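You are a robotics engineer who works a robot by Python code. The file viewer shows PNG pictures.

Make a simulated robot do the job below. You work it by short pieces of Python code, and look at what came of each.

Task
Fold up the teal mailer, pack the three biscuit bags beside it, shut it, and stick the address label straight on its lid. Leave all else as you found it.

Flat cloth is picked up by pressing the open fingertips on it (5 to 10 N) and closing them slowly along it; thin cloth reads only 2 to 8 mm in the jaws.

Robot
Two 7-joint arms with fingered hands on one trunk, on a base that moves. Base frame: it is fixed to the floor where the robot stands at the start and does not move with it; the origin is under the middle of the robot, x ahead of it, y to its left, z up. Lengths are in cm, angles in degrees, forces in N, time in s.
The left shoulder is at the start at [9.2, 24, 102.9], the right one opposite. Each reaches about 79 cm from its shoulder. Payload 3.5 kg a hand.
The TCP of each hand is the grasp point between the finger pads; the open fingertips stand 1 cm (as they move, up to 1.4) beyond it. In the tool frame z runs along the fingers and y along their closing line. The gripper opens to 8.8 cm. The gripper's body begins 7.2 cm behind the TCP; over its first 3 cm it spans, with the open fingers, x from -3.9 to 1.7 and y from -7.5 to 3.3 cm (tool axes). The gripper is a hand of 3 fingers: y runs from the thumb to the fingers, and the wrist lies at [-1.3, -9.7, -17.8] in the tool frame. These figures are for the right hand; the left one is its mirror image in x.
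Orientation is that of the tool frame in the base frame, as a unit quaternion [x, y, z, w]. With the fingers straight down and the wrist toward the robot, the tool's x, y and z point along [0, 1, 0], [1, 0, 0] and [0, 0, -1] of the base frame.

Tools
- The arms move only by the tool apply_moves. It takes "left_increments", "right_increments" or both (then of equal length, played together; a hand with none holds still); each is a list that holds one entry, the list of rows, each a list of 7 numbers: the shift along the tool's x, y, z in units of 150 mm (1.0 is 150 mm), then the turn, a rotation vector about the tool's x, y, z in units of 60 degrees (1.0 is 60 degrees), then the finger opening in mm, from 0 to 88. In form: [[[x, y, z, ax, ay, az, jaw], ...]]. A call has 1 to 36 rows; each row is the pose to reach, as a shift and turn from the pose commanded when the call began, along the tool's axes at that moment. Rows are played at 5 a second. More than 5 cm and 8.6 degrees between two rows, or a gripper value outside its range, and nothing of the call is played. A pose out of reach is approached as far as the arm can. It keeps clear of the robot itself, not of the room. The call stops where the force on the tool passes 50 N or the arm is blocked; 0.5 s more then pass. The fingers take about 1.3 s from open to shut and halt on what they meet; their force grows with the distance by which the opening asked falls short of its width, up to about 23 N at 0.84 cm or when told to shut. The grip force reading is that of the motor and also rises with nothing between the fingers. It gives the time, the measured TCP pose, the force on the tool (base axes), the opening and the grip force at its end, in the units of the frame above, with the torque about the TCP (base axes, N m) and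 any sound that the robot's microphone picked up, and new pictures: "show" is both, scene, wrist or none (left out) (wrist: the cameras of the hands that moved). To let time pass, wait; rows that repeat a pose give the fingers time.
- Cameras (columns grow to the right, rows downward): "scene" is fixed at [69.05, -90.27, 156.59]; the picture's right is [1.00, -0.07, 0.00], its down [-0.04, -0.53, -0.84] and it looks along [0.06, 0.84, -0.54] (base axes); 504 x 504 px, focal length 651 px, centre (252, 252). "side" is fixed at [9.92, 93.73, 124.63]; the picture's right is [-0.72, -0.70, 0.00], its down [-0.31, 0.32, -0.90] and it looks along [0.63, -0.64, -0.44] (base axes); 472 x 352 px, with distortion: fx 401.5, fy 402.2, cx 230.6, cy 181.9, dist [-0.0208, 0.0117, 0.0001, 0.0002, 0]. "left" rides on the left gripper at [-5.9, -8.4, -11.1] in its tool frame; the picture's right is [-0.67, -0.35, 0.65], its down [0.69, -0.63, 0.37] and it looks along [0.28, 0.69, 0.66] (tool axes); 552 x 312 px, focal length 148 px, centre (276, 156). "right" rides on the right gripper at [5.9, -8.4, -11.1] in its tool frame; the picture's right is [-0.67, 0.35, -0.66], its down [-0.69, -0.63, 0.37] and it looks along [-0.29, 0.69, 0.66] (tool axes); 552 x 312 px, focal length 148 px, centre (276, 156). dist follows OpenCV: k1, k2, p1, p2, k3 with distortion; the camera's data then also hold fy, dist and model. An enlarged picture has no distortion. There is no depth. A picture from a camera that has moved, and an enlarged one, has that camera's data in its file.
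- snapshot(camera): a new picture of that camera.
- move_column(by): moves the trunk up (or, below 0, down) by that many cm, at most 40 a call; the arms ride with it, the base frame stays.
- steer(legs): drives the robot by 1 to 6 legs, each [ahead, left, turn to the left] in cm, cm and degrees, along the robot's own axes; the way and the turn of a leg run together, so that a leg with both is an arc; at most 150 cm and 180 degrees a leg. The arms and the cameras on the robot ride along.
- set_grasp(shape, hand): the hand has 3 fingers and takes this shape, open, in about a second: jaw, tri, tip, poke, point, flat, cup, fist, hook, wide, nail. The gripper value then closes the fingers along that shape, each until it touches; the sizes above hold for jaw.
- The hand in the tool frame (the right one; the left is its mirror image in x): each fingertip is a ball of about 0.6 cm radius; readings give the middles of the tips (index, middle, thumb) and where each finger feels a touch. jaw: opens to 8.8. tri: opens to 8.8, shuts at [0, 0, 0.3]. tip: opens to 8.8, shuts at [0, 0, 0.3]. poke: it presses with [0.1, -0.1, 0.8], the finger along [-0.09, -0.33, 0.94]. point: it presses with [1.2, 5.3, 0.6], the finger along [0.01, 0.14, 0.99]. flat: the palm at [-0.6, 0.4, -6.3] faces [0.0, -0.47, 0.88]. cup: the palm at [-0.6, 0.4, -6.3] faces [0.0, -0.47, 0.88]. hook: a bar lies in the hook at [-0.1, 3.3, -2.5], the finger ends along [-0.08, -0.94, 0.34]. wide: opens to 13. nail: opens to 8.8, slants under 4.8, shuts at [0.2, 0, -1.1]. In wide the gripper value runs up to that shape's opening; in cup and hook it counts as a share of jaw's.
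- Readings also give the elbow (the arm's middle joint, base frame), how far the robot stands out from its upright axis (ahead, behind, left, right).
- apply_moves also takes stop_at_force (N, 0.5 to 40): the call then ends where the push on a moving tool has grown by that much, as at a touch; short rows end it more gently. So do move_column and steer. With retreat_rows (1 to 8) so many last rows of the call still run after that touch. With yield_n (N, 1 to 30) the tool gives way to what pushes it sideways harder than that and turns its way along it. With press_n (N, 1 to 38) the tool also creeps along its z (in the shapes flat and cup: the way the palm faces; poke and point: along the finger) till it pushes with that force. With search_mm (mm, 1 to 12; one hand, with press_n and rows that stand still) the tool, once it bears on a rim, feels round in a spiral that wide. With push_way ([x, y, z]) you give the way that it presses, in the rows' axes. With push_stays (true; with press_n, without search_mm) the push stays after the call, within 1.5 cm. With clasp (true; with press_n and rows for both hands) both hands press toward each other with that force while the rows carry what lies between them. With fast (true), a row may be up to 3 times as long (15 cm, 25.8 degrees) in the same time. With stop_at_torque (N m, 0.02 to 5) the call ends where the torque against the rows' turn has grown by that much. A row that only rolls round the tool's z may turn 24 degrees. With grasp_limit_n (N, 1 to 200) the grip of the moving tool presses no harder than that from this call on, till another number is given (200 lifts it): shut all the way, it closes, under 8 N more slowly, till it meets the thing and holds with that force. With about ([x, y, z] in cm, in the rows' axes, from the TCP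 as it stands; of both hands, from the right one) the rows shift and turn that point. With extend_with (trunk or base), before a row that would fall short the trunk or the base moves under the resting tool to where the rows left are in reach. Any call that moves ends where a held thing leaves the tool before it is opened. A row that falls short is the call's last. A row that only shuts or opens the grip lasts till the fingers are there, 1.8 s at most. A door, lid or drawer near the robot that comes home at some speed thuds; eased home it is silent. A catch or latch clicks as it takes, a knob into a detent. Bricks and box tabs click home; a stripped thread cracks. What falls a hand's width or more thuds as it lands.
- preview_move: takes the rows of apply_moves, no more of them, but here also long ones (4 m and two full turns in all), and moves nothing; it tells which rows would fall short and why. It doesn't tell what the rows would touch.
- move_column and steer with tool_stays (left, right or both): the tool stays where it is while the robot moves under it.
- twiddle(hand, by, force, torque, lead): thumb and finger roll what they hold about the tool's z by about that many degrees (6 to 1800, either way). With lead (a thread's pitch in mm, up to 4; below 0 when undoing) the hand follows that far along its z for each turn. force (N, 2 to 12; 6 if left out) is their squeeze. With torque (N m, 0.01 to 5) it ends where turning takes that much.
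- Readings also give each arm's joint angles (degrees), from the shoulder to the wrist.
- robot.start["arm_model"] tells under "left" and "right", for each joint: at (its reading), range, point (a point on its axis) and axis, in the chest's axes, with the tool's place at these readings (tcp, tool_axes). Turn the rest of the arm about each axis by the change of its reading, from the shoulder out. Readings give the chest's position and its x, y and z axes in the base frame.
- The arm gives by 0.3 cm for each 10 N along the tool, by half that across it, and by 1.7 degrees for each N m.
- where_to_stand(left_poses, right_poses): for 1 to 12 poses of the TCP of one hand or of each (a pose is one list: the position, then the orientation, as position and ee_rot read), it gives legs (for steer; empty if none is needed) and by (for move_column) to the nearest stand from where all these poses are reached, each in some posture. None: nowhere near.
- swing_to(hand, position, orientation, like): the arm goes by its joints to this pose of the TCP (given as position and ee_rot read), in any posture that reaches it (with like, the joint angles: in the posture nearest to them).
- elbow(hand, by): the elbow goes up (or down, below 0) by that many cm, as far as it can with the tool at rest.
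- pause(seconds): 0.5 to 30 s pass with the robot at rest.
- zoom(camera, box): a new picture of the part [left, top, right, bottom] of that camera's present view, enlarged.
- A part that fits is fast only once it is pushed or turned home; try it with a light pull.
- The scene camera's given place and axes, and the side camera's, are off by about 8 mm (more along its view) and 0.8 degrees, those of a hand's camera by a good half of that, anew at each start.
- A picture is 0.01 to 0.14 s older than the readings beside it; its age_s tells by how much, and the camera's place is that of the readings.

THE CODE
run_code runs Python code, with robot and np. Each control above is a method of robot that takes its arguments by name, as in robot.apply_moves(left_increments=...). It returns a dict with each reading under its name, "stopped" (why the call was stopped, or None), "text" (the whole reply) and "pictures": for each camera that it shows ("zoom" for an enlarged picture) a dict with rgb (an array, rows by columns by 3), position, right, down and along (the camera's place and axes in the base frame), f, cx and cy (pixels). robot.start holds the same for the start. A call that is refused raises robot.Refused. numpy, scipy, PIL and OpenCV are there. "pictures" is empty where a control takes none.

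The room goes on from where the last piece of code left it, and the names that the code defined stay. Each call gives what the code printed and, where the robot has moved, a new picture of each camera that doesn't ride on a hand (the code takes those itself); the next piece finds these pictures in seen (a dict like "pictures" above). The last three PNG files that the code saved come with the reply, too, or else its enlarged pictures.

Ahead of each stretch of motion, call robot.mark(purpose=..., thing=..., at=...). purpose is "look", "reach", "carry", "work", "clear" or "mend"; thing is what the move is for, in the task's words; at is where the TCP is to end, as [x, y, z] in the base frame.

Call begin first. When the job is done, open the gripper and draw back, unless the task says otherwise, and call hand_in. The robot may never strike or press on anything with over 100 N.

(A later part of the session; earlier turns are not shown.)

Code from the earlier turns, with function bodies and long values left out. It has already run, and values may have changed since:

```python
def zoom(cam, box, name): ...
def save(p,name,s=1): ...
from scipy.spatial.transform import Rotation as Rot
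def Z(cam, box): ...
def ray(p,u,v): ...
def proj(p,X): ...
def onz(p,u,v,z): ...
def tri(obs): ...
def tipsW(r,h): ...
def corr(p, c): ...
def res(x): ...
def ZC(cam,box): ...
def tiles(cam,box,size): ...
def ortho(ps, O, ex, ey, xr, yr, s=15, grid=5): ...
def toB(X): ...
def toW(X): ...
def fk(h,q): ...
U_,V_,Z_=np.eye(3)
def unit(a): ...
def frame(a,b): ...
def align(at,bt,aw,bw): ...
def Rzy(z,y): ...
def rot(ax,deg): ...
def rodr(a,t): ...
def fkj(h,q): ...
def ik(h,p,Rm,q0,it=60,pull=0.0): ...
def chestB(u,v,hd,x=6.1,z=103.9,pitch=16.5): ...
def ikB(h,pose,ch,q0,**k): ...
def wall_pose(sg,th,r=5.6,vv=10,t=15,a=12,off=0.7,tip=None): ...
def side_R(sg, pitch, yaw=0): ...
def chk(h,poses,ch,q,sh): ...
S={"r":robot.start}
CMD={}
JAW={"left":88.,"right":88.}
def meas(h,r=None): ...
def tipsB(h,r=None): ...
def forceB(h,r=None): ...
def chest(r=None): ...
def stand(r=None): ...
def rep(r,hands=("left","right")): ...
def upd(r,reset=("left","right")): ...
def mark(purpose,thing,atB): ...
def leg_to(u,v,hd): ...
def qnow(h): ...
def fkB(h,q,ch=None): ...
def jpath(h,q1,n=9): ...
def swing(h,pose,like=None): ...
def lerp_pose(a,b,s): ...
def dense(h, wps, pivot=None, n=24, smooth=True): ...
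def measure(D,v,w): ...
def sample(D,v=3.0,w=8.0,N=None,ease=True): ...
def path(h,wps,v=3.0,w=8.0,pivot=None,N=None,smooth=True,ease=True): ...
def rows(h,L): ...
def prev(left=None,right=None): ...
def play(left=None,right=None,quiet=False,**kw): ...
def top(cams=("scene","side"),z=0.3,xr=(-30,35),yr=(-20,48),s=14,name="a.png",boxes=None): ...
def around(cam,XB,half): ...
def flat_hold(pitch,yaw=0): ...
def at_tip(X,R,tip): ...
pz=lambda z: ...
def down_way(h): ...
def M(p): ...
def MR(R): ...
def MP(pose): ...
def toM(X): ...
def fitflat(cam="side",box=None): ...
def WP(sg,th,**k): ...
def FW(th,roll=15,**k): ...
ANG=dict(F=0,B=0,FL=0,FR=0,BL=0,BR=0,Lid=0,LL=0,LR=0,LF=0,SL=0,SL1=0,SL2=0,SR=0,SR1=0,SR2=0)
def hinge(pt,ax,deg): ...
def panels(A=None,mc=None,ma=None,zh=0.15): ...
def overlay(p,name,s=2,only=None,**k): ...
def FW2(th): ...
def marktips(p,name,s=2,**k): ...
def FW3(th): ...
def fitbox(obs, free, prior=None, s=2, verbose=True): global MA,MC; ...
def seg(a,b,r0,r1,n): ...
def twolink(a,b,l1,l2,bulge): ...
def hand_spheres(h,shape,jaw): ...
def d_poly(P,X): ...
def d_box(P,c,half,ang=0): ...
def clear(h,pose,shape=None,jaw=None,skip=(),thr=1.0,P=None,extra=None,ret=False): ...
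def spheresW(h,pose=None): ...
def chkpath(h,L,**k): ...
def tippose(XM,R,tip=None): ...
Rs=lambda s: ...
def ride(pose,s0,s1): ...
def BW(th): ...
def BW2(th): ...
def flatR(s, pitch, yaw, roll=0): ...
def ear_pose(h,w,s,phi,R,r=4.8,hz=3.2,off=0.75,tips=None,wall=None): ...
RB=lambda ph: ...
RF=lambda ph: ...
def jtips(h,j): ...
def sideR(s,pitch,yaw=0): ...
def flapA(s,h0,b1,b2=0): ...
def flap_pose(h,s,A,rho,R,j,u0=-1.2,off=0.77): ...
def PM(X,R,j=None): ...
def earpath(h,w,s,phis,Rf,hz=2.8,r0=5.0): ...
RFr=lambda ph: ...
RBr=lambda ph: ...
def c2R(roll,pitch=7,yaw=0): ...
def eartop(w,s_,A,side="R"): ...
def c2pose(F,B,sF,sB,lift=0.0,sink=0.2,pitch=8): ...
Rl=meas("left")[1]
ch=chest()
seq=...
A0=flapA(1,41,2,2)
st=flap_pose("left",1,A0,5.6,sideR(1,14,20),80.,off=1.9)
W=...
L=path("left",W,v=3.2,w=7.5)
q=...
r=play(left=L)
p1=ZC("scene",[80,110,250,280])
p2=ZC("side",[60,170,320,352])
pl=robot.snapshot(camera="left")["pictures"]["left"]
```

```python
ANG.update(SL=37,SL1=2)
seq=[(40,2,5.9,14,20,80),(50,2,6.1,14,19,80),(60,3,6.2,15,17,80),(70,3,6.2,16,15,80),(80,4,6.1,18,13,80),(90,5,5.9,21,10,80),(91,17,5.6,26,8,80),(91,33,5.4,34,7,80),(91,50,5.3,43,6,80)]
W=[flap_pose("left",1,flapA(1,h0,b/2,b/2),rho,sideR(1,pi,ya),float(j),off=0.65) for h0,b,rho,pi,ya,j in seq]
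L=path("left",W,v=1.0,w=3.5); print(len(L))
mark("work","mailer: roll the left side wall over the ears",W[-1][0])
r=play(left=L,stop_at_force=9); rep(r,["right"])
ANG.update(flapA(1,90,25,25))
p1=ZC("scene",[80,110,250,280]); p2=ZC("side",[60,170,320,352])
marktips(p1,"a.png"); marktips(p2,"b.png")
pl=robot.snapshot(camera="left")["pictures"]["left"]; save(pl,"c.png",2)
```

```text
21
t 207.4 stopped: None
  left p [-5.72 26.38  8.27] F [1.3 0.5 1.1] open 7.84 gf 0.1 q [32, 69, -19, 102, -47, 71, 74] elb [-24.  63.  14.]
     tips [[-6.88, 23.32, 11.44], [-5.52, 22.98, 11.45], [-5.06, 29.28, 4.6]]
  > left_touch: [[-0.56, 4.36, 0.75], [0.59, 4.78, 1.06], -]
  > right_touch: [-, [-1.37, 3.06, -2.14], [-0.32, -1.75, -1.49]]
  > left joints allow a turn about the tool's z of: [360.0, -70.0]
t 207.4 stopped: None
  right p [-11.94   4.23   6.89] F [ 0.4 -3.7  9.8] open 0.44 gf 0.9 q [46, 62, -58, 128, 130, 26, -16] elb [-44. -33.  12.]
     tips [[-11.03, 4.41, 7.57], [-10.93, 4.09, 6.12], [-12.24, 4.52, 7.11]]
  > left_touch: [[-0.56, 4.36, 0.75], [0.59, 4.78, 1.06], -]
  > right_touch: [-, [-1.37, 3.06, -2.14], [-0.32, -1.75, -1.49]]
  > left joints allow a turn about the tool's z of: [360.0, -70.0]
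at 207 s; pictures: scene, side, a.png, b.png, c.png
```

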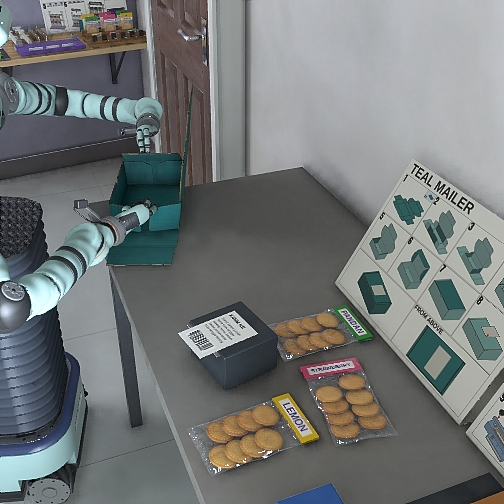

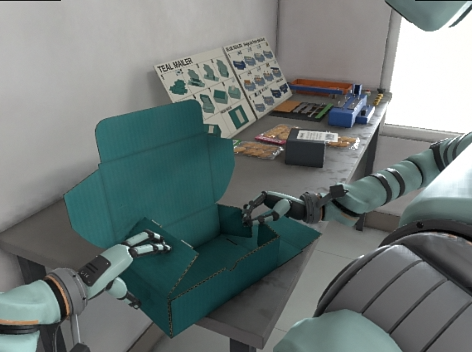

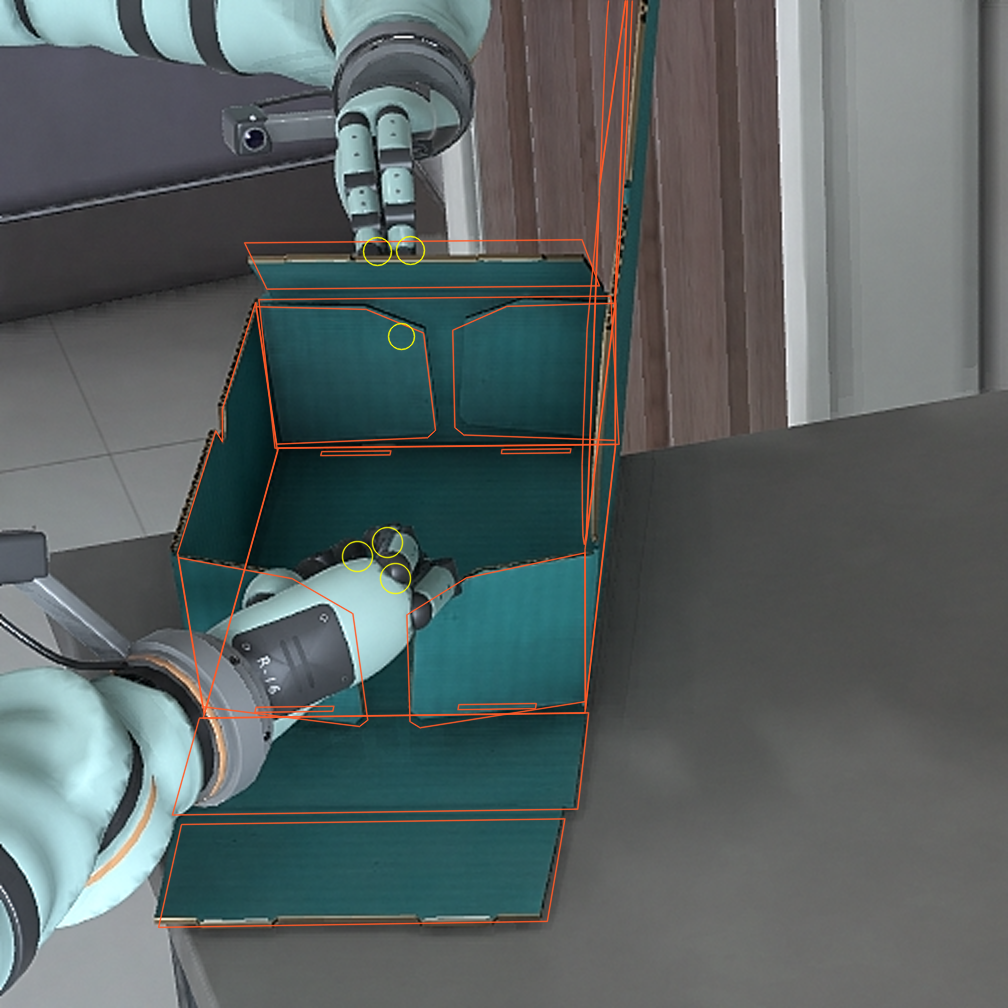

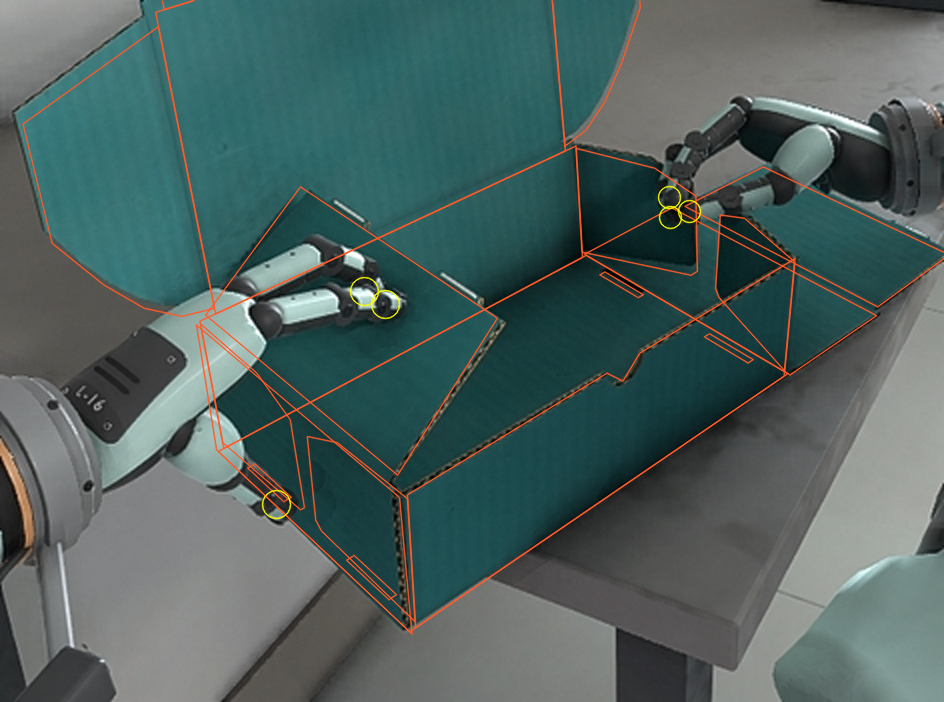

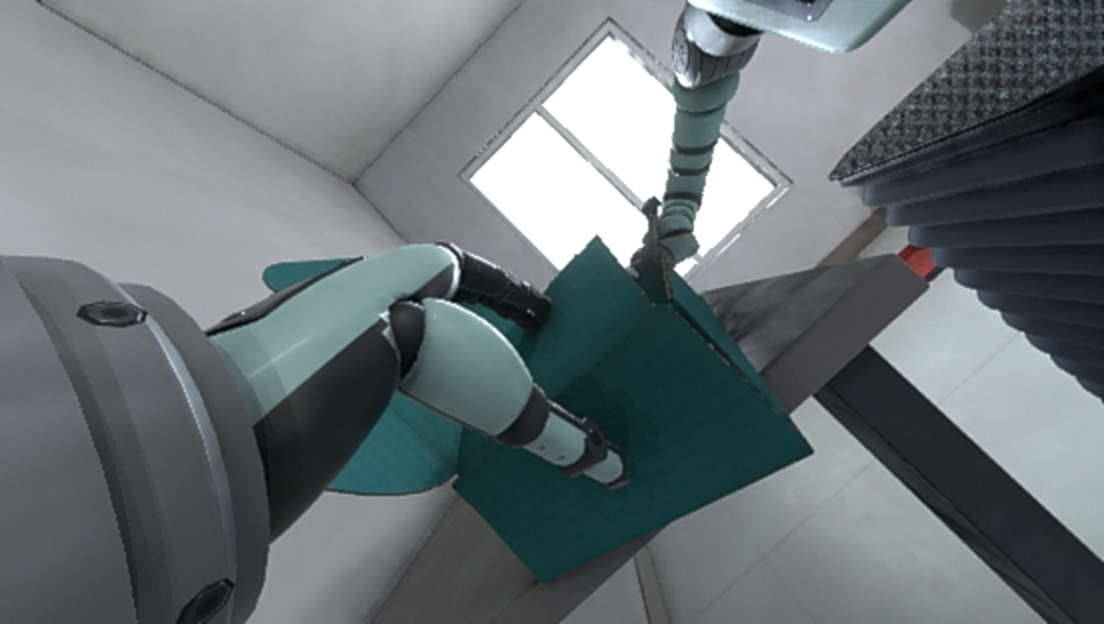

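```python
def roll_pose(h,s,b,rho,pi,ya,thv=12.8,off=0.7,u0=-0.3,jmax=80):
    best=None
    for j in np.arange(0,jmax+0.1,1.):
        ps=flap_pose(h,s,flapA(s,90,b/2,b/2),rho,sideR(s,pi,ya),float(j),u0=u0,off=off)
        th=toM(ps[0]+ps[1].apply(jtips(h,j)[2]))
        e=abs(s*th[1]-thv)
        if best is None or e<best[0]: best=(e,ps,th)
    return best[1],best[2]
W=[]
for b,rho,pi,ya,thv,u0 in [(70,5.3,53,4,13.6,-1.1),(90,5.3,62,3,12.95,-1.0),(105,5.3,67,2,12.8,-.9),(120,5.3,72,1,12.8,-.8),(135,5.3,76,0,12.8,-.7)]:
    ps,th=roll_pose("left",1,b,rho,pi,ya,thv,u0=u0); W.append(ps)
    print(b,toM(ps[0]).round(1),ps[2],th.round(1),clear("left",ps,P=panels(flapA(1,90,b/2,b/2)),thr=0.6))
L=path("left",W,v=0.8,w=3.); print(len(L))
r=play(left=L,stop_at_force=9); rep(r,["right"])
ANG.update(flapA(1,90,67,68))
p1=ZC("scene",[80,110,250,280]); p2=ZC("side",[60,170,320,352])
marktips(p1,"a.png"); marktips(p2,"b.png")
pl=robot.snapshot(camera="right")["pictures"]["right"]; save(pl,"c.png",2)
```

```text
70 [-1.5 10.3  8.2] 71.0 [-1.8 13.6  5.6] {'IL': ('indextip', -0.1)}
90 [-1.4  9.6  7.1] 63.0 [-1.6 12.9  5.2] {'FL': ('thumbtip', 0.4), 'SL': ('thumbtip', 0.1), 'IL': ('middletip', -0.1)}
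105 [-1.2  9.5  6.1] 59.0 [-1.3 12.8  4.5] {'FL': ('thumbtip', 0.3), 'SL': ('thumbtip', -0.0), 'IL': ('middletip', -0.1)}
120 [-1.1  9.7  5. ] 54.0 [-1.1 12.8  3.8] {'FL': ('thumbtip', 0.3), 'SL': ('thumbtip', 0.0), 'IL': ('indextip', -0.1)}
135 [-0.9 10.   4. ] 46.0 [-0.9 12.8  3.1] {'FL': ('thumbtip', 0.3), 'SL': ('thumbtip', 0.0), 'IL': ('indextip', -0.1)}
13
t 211.0 stopped: stopped in row 13 (left hand): the held thing left the tool; the commanded pose is now the measured one
  left p [-5.49 24.95  3.63] F [-0.5  0.4  2.5] open 6.62 gf 4.8 q [55, 74, -42, 107, -74, 70, 96] elb [-18.  60.  20.]
     tips [[-7.11, 21.57, 4.23], [-5.78, 21.07, 4.29], [-4.57, 27.87, 2.39]]
  > left_touch: [[-0.52, 3.29, 0.72], -, -]
  > right_touch: [-, [-1.63, 3.25, -2.15], [-0.29, -1.92, -1.51]]
  > left joints allow a turn about the tool's z of: [300.0, -40.0]
  > stopped in row 13 (left hand): the held thing left the tool; the commanded pose is now the measured one
t 211.0 stopped: stopped in row 13 (left hand): the held thing left the tool; the commanded pose is now the measured one
  right p [-11.98   4.15   7.01] F [ 1.3 -1.5  4.6] open 0.5 gf 0.9 q [46, 62, -58, 128, 130, 26, -16] elb [-44. -33.  12.]
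     tips [[-11.22, 4.4, 7.57], [-10.91, 3.89, 6.34], [-12.45, 4.44, 7.11]]
  > left_touch: [[-0.52, 3.29, 0.72], -, -]
  > right_touch: [-, [-1.63, 3.25, -2.15], [-0.29, -1.92, -1.51]]
  > left joints allow a turn about the tool's z of: [300.0, -40.0]
  > stopped in row 13 (left hand): the held thing left the tool; the commanded pose is now the measured one
at 211 s; pictures: scene, side, a.png, b.png, c.png
```

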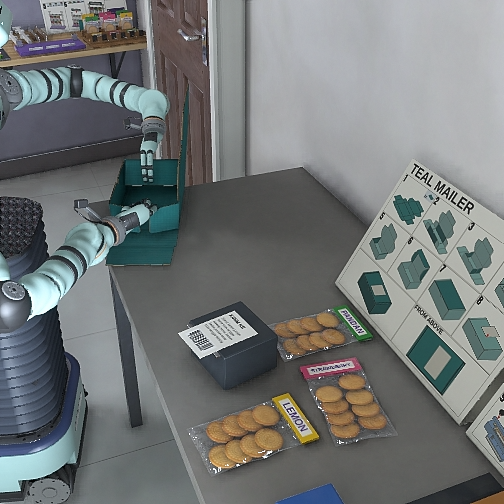

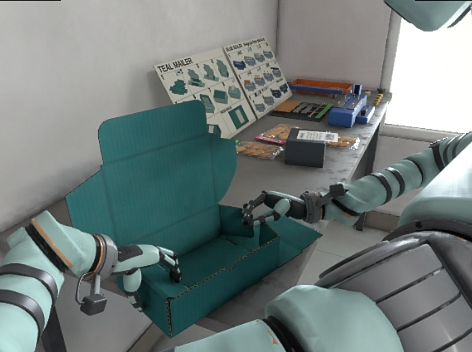

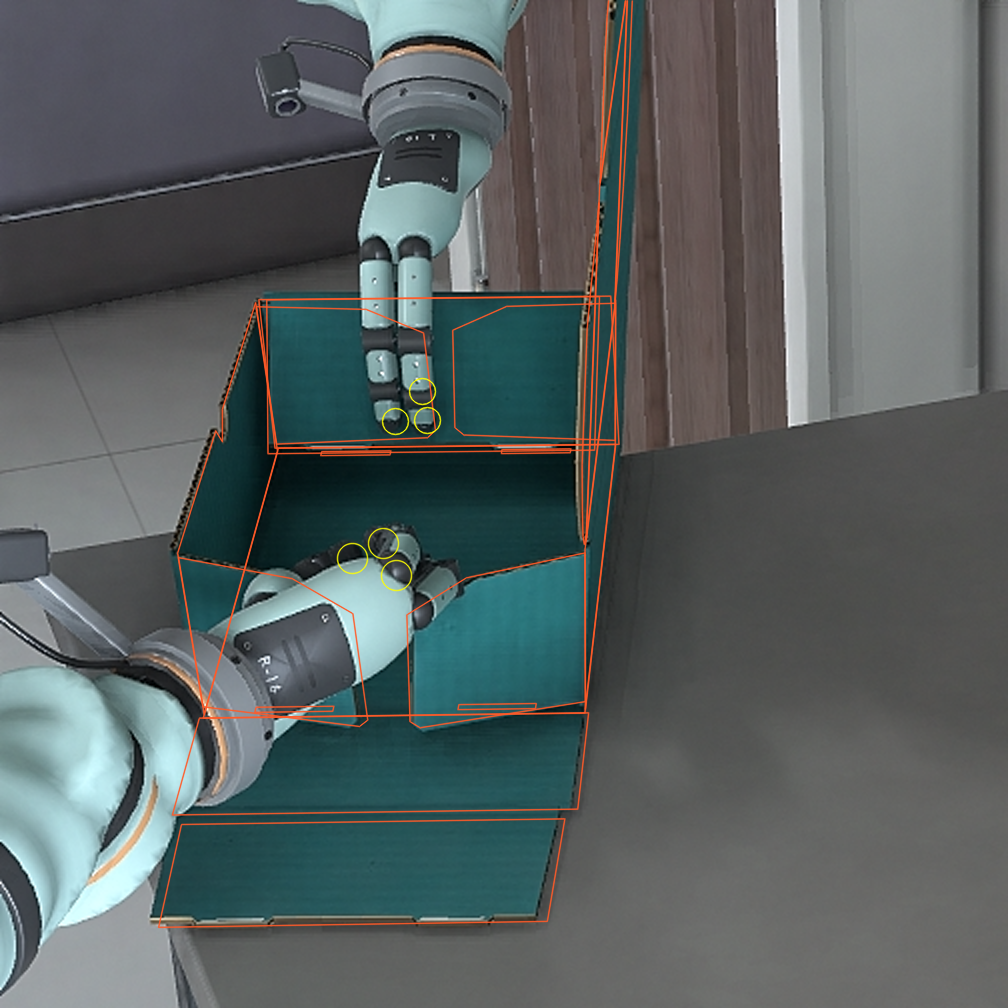

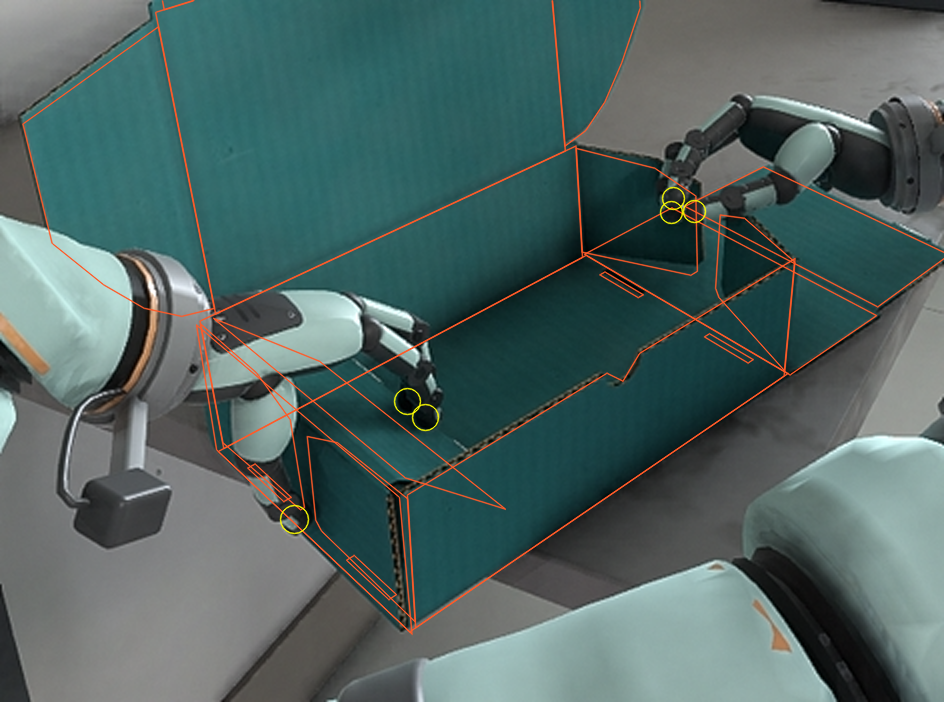

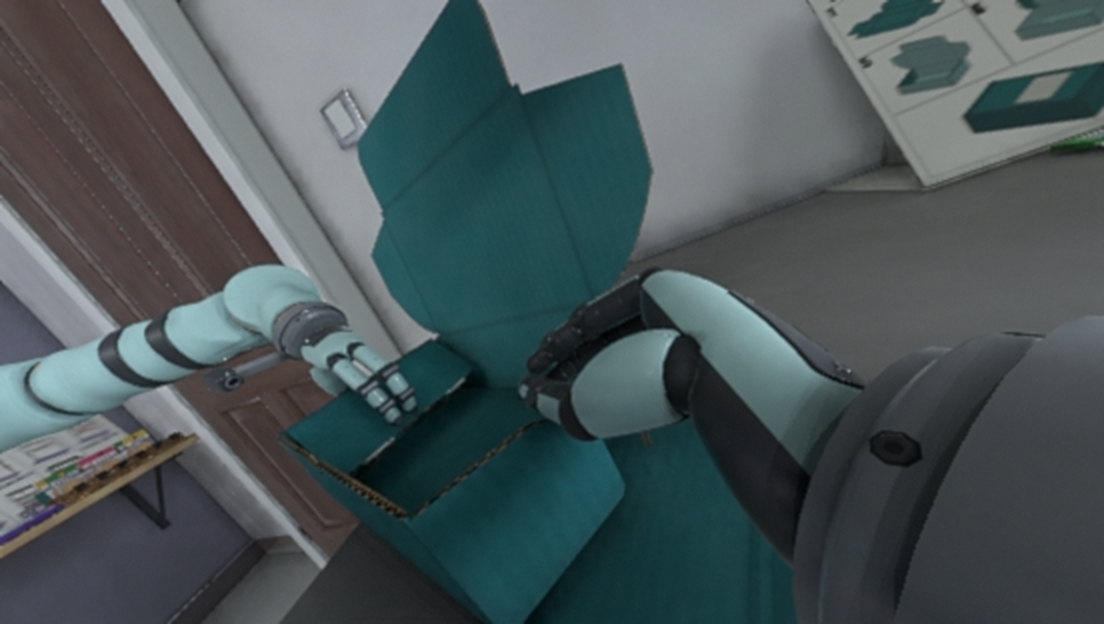

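```python
print(toM(meas("left")[0]),[toM(t).round(2) for t in tipsB("left")], toM(meas("left")[0]+meas("left")[1].apply([-0.52,3.29,0.72])))
JAW["left"]=60.
W=[PM([-0.8,10.3,3.5],sideR(1,78,0),42.),PM([-0.7,10.9,3.0],sideR(1,82,0),26.),PM([-0.6,11.45,2.75],sideR(1,86,0),10.),PM([-0.6,11.65,2.7],sideR(1,87,0),0.)]
L=path("left",W,v=0.35,w=2.); print(len(L))
r=play(left=L+[L[-1]]*2,stop_at_force=14); rep(r,["right"])
print([toM(t).round(2) for t in tipsB("left")])
ANG.update(flapA(1,90,90,90))
p1=ZC("scene",[80,110,250,280]); p2=ZC("side",[60,170,320,352])
marktips(p1,"a.png"); marktips(p2,"b.png")
pl=robot.snapshot(camera="right")["pictures"]["right"]; save(pl,"c.png",2)
```

```text
[-0.97075366  9.94164754  3.63      ] [array([-1.44,  6.22,  4.23]), array([-0.02,  6.17,  4.29]), array([-1.02, 13.  ,  2.39])] [-1.47955851  6.57556228  3.7832567 ]
8
t 213.8 stopped: None
  left p [-4.45 26.6   2.65] F [0.8 3.2 0.2] open 2.55 gf 15.2 q [62, 76, -48, 108, -85, 73, 102] elb [-17.  60.  22.]
     tips [[-5.5, 25.07, 2.46], [-4.17, 24.43, 2.5], [-4.1, 28.04, 2.34]]
  > left_mean force: [-0.08, 1.07, -0.06]
  > left_touch: [[-0.52, 1.37, 0.36], [0.82, 1.47, 0.38], [-0.12, -1.1, 0.24]]
  > right_mean force: [0.01, -0.73, 1.35]
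  > right_touch: [-, [-1.59, 3.46, -2.41], [-0.46, -2.27, -1.86]]
  > left joints allow a turn about the tool's z of: [310.0, -40.0]
t 213.8 stopped: None
  right p [-11.99   4.36   6.96] F [-0.2  1.3  2. ] open 0.58 gf 0.5 q [46, 62, -58, 128, 130, 26, -16] elb [-44. -33.  12.]
     tips [[-11.24, 4.61, 7.52], [-10.8, 4.14, 6.26], [-12.66, 4.72, 6.81]]
  > left_mean force: [-0.08, 1.07, -0.06]
  > left_touch: [[-0.52, 1.37, 0.36], [0.82, 1.47, 0.38], [-0.12, -1.1, 0.24]]
  > right_mean force: [0.01, -0.73, 1.35]
  > right_touch: [-, [-1.59, 3.46, -2.41], [-0.46, -2.27, -1.86]]
  > left joints allow a turn about the tool's z of: [310.0, -40.0]
[array([-1.02, 10.05,  2.46]), array([0.45, 9.86, 2.5 ]), array([-0.63, 13.31,  2.34])]
at 214 s; pictures: scene, side, a.png, b.png, c.png
```

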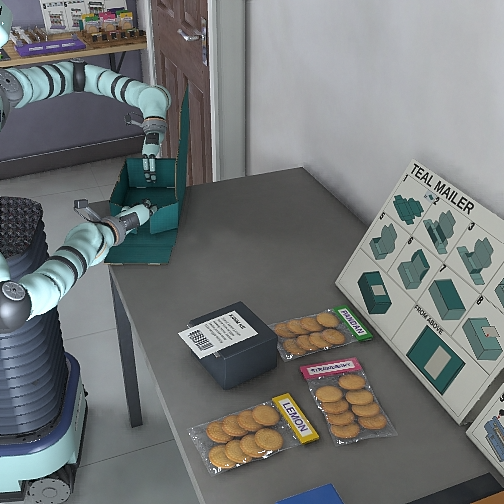

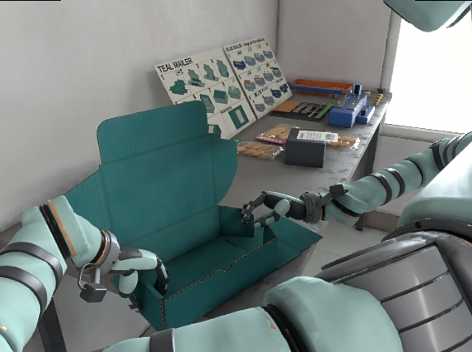

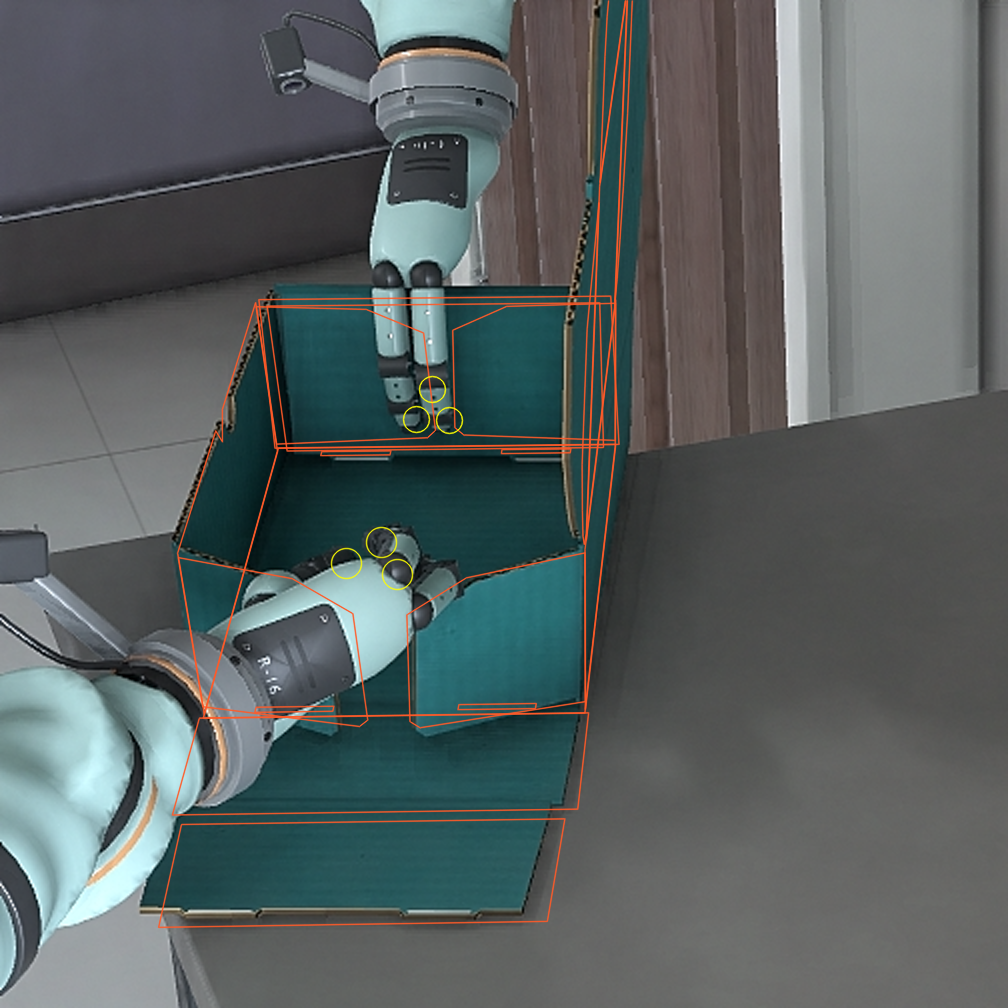

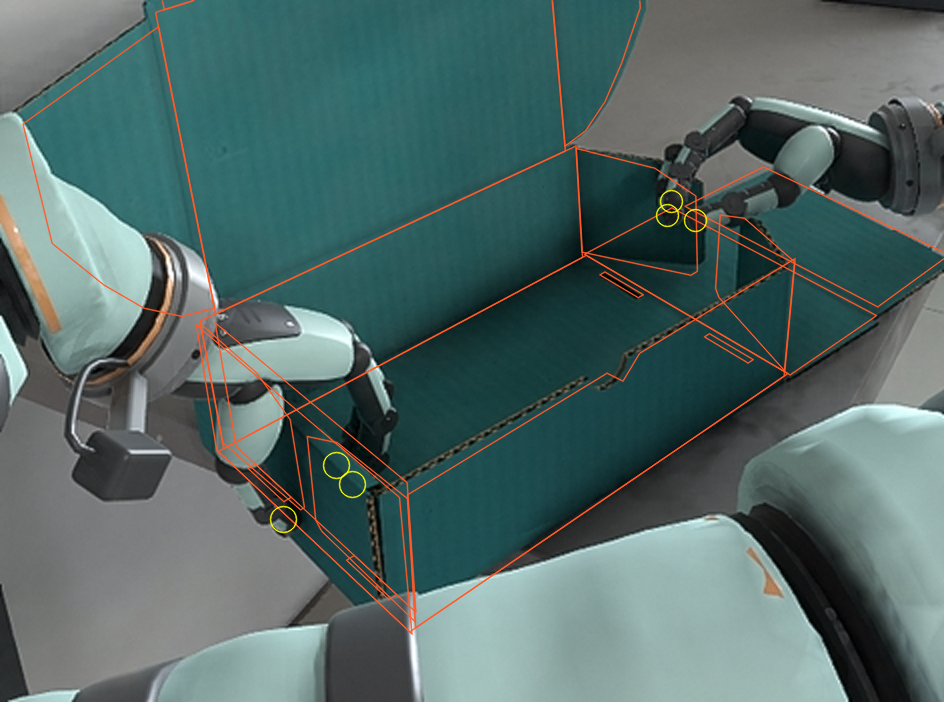

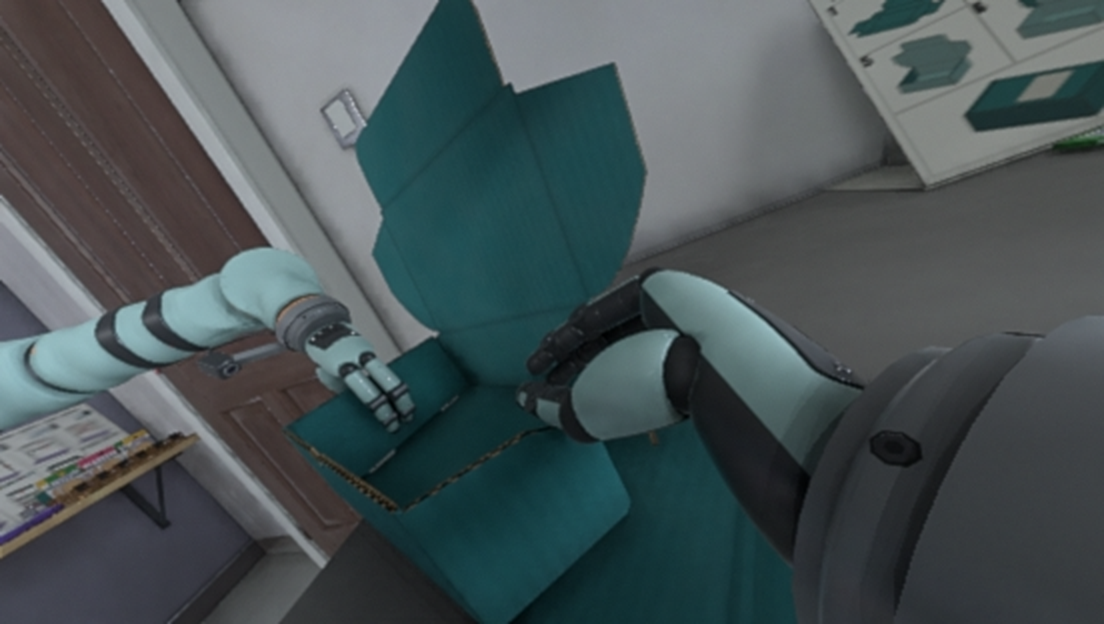

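```python
r=robot.pause(seconds=0.5); S["r"]=r; rep(r)
print([toM(t).round(2) for t in tipsB("left")])
p1=ZC("scene",[110,145,195,230]); save(p1,"a.png",2)
p2=ZC("side",[100,250,230,347]); save(p2,"b.png",2)
p3=Z("right",[130,150,260,260]); save(p3,"c.png",2)
```

```text
t 214.3 stopped: None
  left p [-4.46 26.58  2.65] F [-0.9  2.6  0.2] open 2.32 gf 15.0 q [62, 76, -48, 108, -85, 73, 102] elb [-17.  60.  22.]
     tips [[-5.44, 25.06, 2.46], [-4.18, 24.65, 2.46], [-3.94, 27.97, 2.41]]
  right p [-11.99   4.35   6.96] F [ 0.  -0.6  1.7] open 0.58 gf 0.2 q [46, 62, -58, 128, 130, 26, -16] elb [-44. -33.  12.]
     tips [[-11.24, 4.61, 7.52], [-10.8, 4.13, 6.26], [-12.67, 4.71, 6.81]]
  > left_mean force: [-0.47, 1.2, 0.0]
  > left_touch: [[-0.49, 1.37, 0.39], [0.97, 1.49, 0.42], [-0.08, -1.1, 0.16]]
  > right_mean force: [0.37, -0.18, 2.54]
  > right_touch: [-, [-1.62, 3.48, -2.42], [-0.46, -2.33, -1.94]]
[array([-0.96, 10.06,  2.46]), array([ 0.37, 10.07,  2.46]), array([-0.46, 13.3 ,  2.41])]
at 214 s; pictures: scene, side, a.png, b.png, c.png
```

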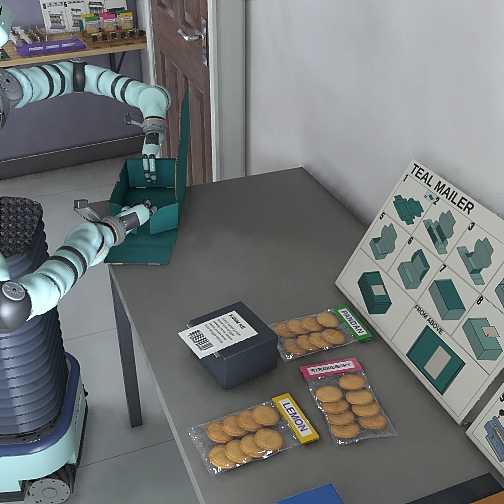

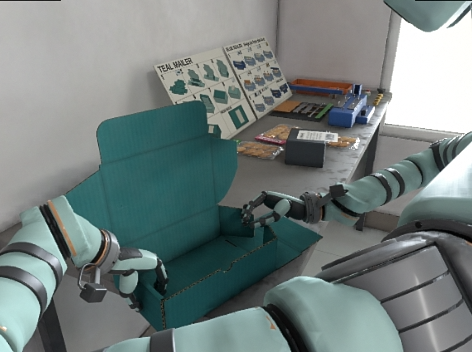

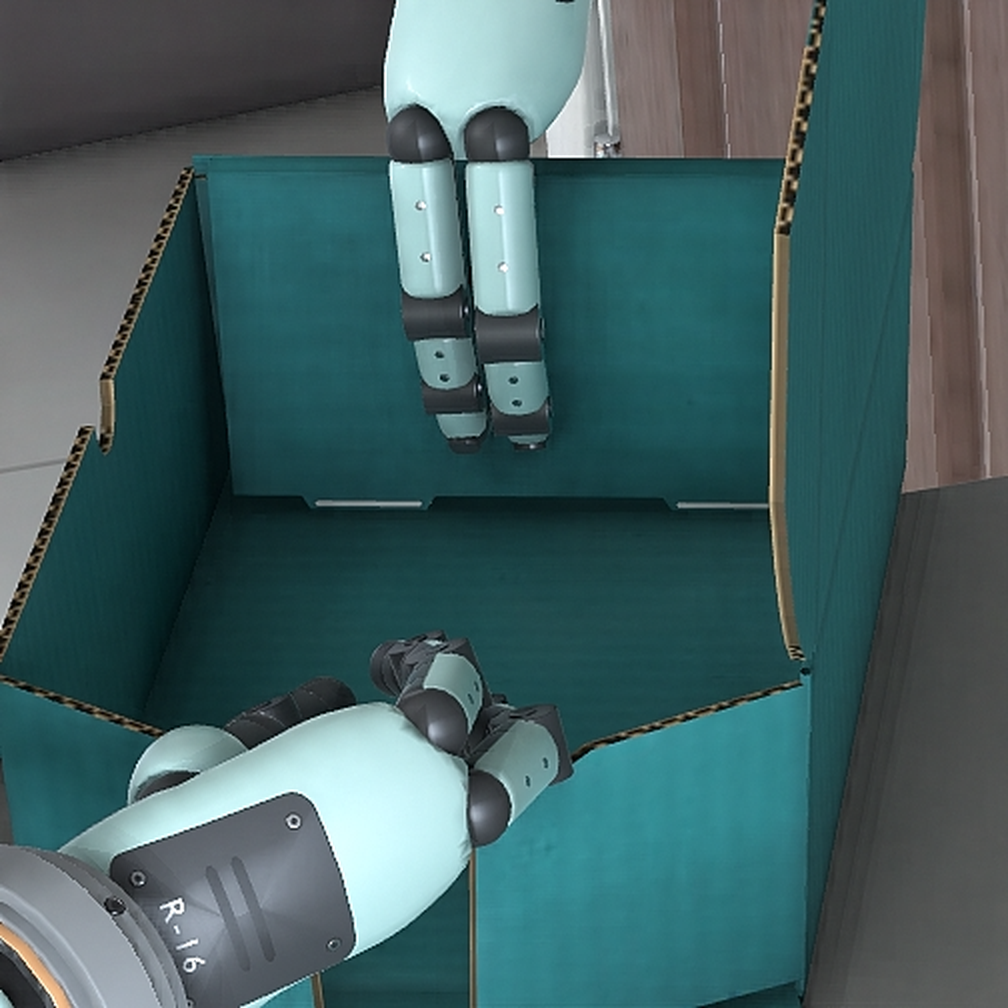

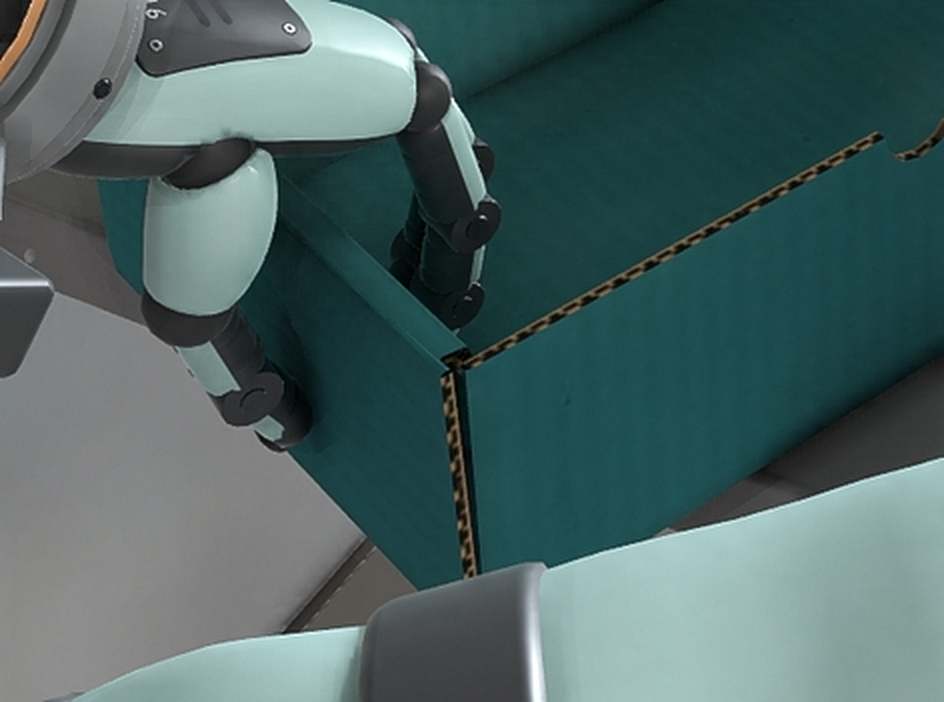

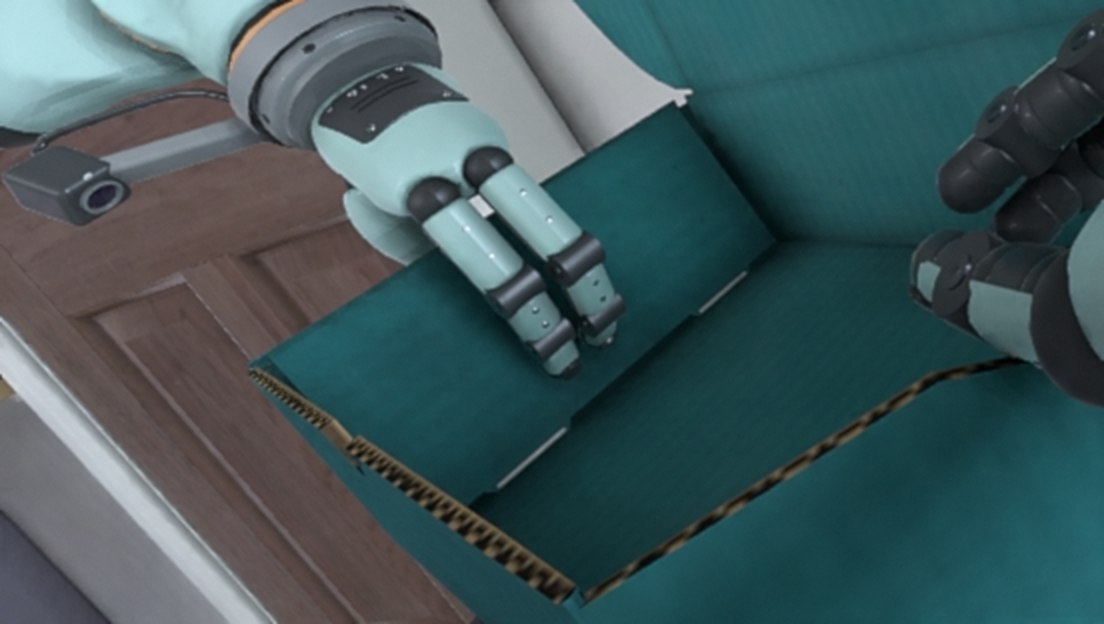

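```python
p,R=CMD["left"]
r=play(left=[(p,R,0.)]*5,grasp_limit_n=200); rep(r,["right"])
print([toM(t).round(2) for t in tipsB("left")])
p1=ZC("scene",[110,145,195,230]); save(p1,"a.png",2)
```

```text
t 215.7 stopped: None
  left p [-4.46 26.56  2.64] F [ 0.1  1.6 -0.8] open 1.15 gf 23.1 q [62, 76, -48, 108, -85, 73, 102] elb [-17.  60.  22.]
     tips [[-5.15, 25.8, 2.57], [-3.9, 25.29, 2.46], [-4.37, 27.25, 2.45]]
  > left_mean force: [-0.3, 1.69, -0.1]
  > left_touch: [[-0.47, 0.61, 0.28], [0.91, 0.73, 0.02], [-0.11, -0.3, 0.05]]
  > right_mean force: [-0.05, -0.73, 3.03]
  > right_touch: [-, [-1.58, 3.66, -2.88], [-0.42, -2.51, -2.31]]
  > left joints allow a turn about the tool's z of: [310.0, -40.0]
t 215.7 stopped: None
  right p [-11.99   4.33   6.97] F [ 0.7 -1.1  4.6] open 0.55 gf 1.0 q [46, 62, -59, 128, 130, 26, -16] elb [-44. -33.  12.]
     tips [[-11.23, 4.58, 7.53], [-10.8, 4.1, 6.27], [-12.66, 4.69, 6.83]]
  > left_mean force: [-0.3, 1.69, -0.1]
  > left_touch: [[-0.47, 0.61, 0.28], [0.91, 0.73, 0.02], [-0.11, -0.3, 0.05]]
  > right_mean force: [-0.05, -0.73, 3.03]
  > right_touch: [-, [-1.58, 3.66, -2.88], [-0.42, -2.51, -2.31]]
  > left joints allow a turn about the tool's z of: [310.0, -40.0]
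[array([-0.92, 10.86,  2.57]), array([ 0.43, 10.77,  2.46]), array([-0.64, 12.48,  2.45])]
at 216 s; pictures: scene, side, a.png
```

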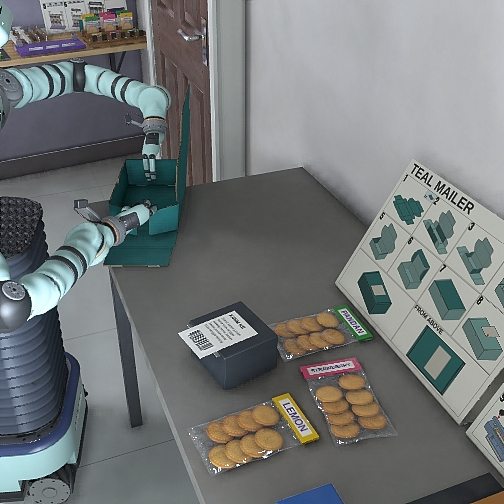

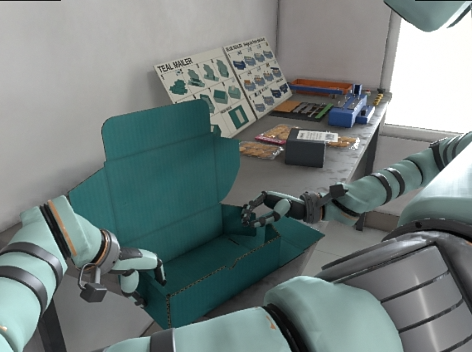

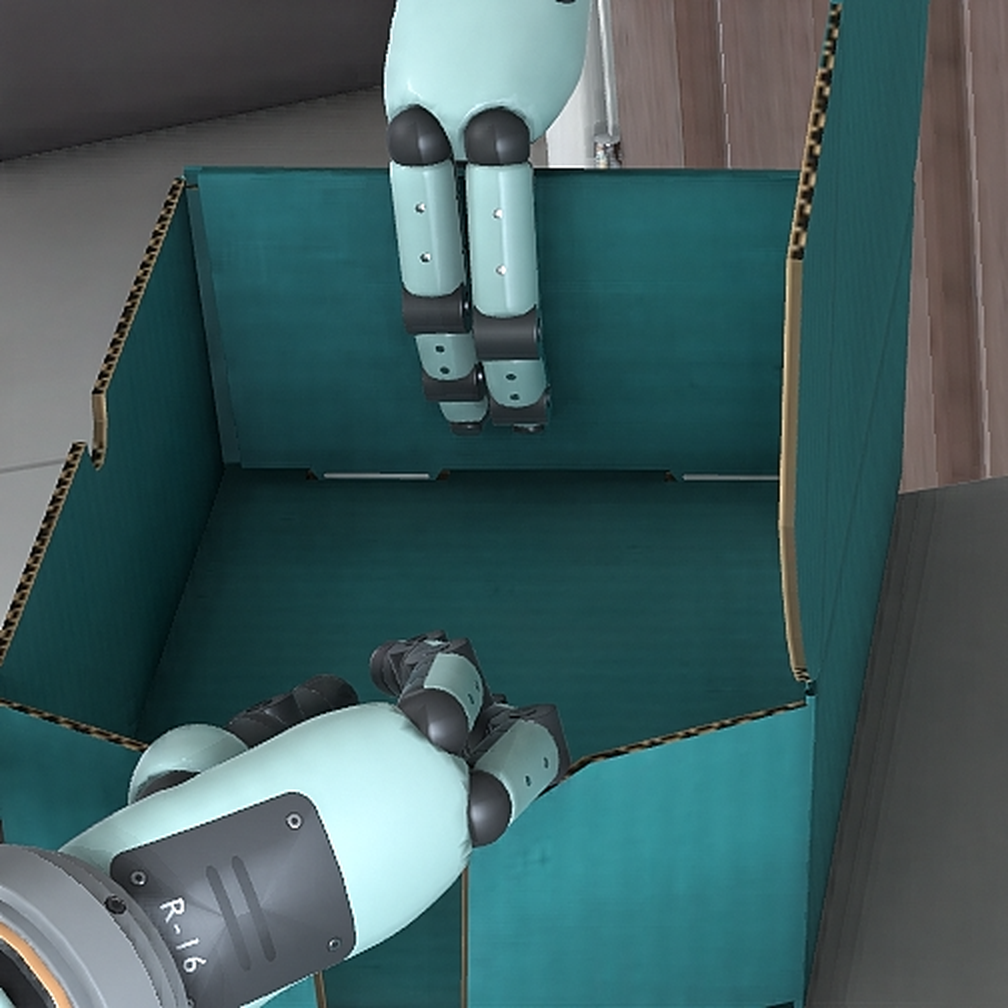

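```python
print(r["text"]); print(r.keys())
p1=ZC("scene",[125,165,185,205]); save(p1,"a.png",2)
p2=ZC("side",[130,265,200,317]); save(p2,"b.png",2)
p3=Z("right",[170,190,240,250]); save(p3,"c.png",2)
```

```text
t: 215.7
left_position: [53.29, 69.04, 80.66]
left_ee_rot: [0.999, -0.015, 0.0, 0.029]
left_force: [-0.4, 1.6, -0.8]
left_mean force: [-0.3, 1.69, -0.1]
left_ft_torque: [-0.02, 0.0, -0.05]
left_opening: 1.15
left_gripper_force: 23.1
left_shape: jaw
left_fingertips: [[-0.42, 0.93, 0.12], [0.93, 1.01, 0.24], [-0.14, -0.69, 0.15]]
left_touch: [[-0.47, 0.61, 0.28], [0.91, 0.73, 0.02], [-0.11, -0.3, 0.05]]
left_joint angles: [61.7, 75.6, -47.8, 107.6, -85.2, 73.3, 101.8]
left_elbow: [31.61, 97.27, 99.77]
right_position: [52.48, 45.58, 84.99]
right_ee_rot: [0.493, 0.606, 0.497, -0.377]
right_force: [1.0, -0.9, 4.6]
right_mean force: [-0.05, -0.73, 3.03]
right_ft_torque: [-0.1, -0.01, -0.03]
right_opening: 0.55
right_gripper_force: 1.0
right_shape: jaw
right_fingertips: [[0.48, 0.77, 0.35], [-0.91, 1.01, 0.32], [0.07, -0.76, 0.16]]
right_touch: [-, [-1.58, 3.66, -2.88], [-0.42, -2.51, -2.31]]
right_joint angles: [46.0, 62.1, -58.6, 128.3, 129.9, 26.1, -15.8]
right_elbow: [32.68, 0.81, 90.4]
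left joints allow a turn about the tool's z of: [310.0, -40.0]
trunk travel left (down, up): [-12.7, 32.8]
robot x, y, heading: [5.76, 47.28, 1.8]
stands out: [54.6, 24.5, 55.9, 53.4]
chest position: [11.81, 47.39, 104.07]
chest axes: [[0.9589, 0.0287, -0.2821], [-0.03, 0.9995, -0.0003], [0.282, 0.0087, 0.9594]]
dict_keys(['stopped', 'text', 't', 'left_position', 'left_ee_rot', 'left_force', 'left_mean force', 'left_ft_torque', 'left_opening', 'left_gripper_force', 'left_shape', 'left_fingertips', 'left_touch', 'left_joint angles', 'left_elbow', 'right_position', 'right_ee_rot', 'right_force', 'right_mean force', 'right_ft_torque', 'right_opening', 'right_gripper_force', 'right_shape', 'right_fingertips', 'right_touch', 'right_joint angles', 'right_elbow', "left joints allow a turn about the tool's z of", 'trunk travel left (down, up)', 'robot x, y, heading', 'stands out', 'chest position', 'chest axes', 'pictures'])
at 216 s; pictures: a.png, b.png, c.png
```

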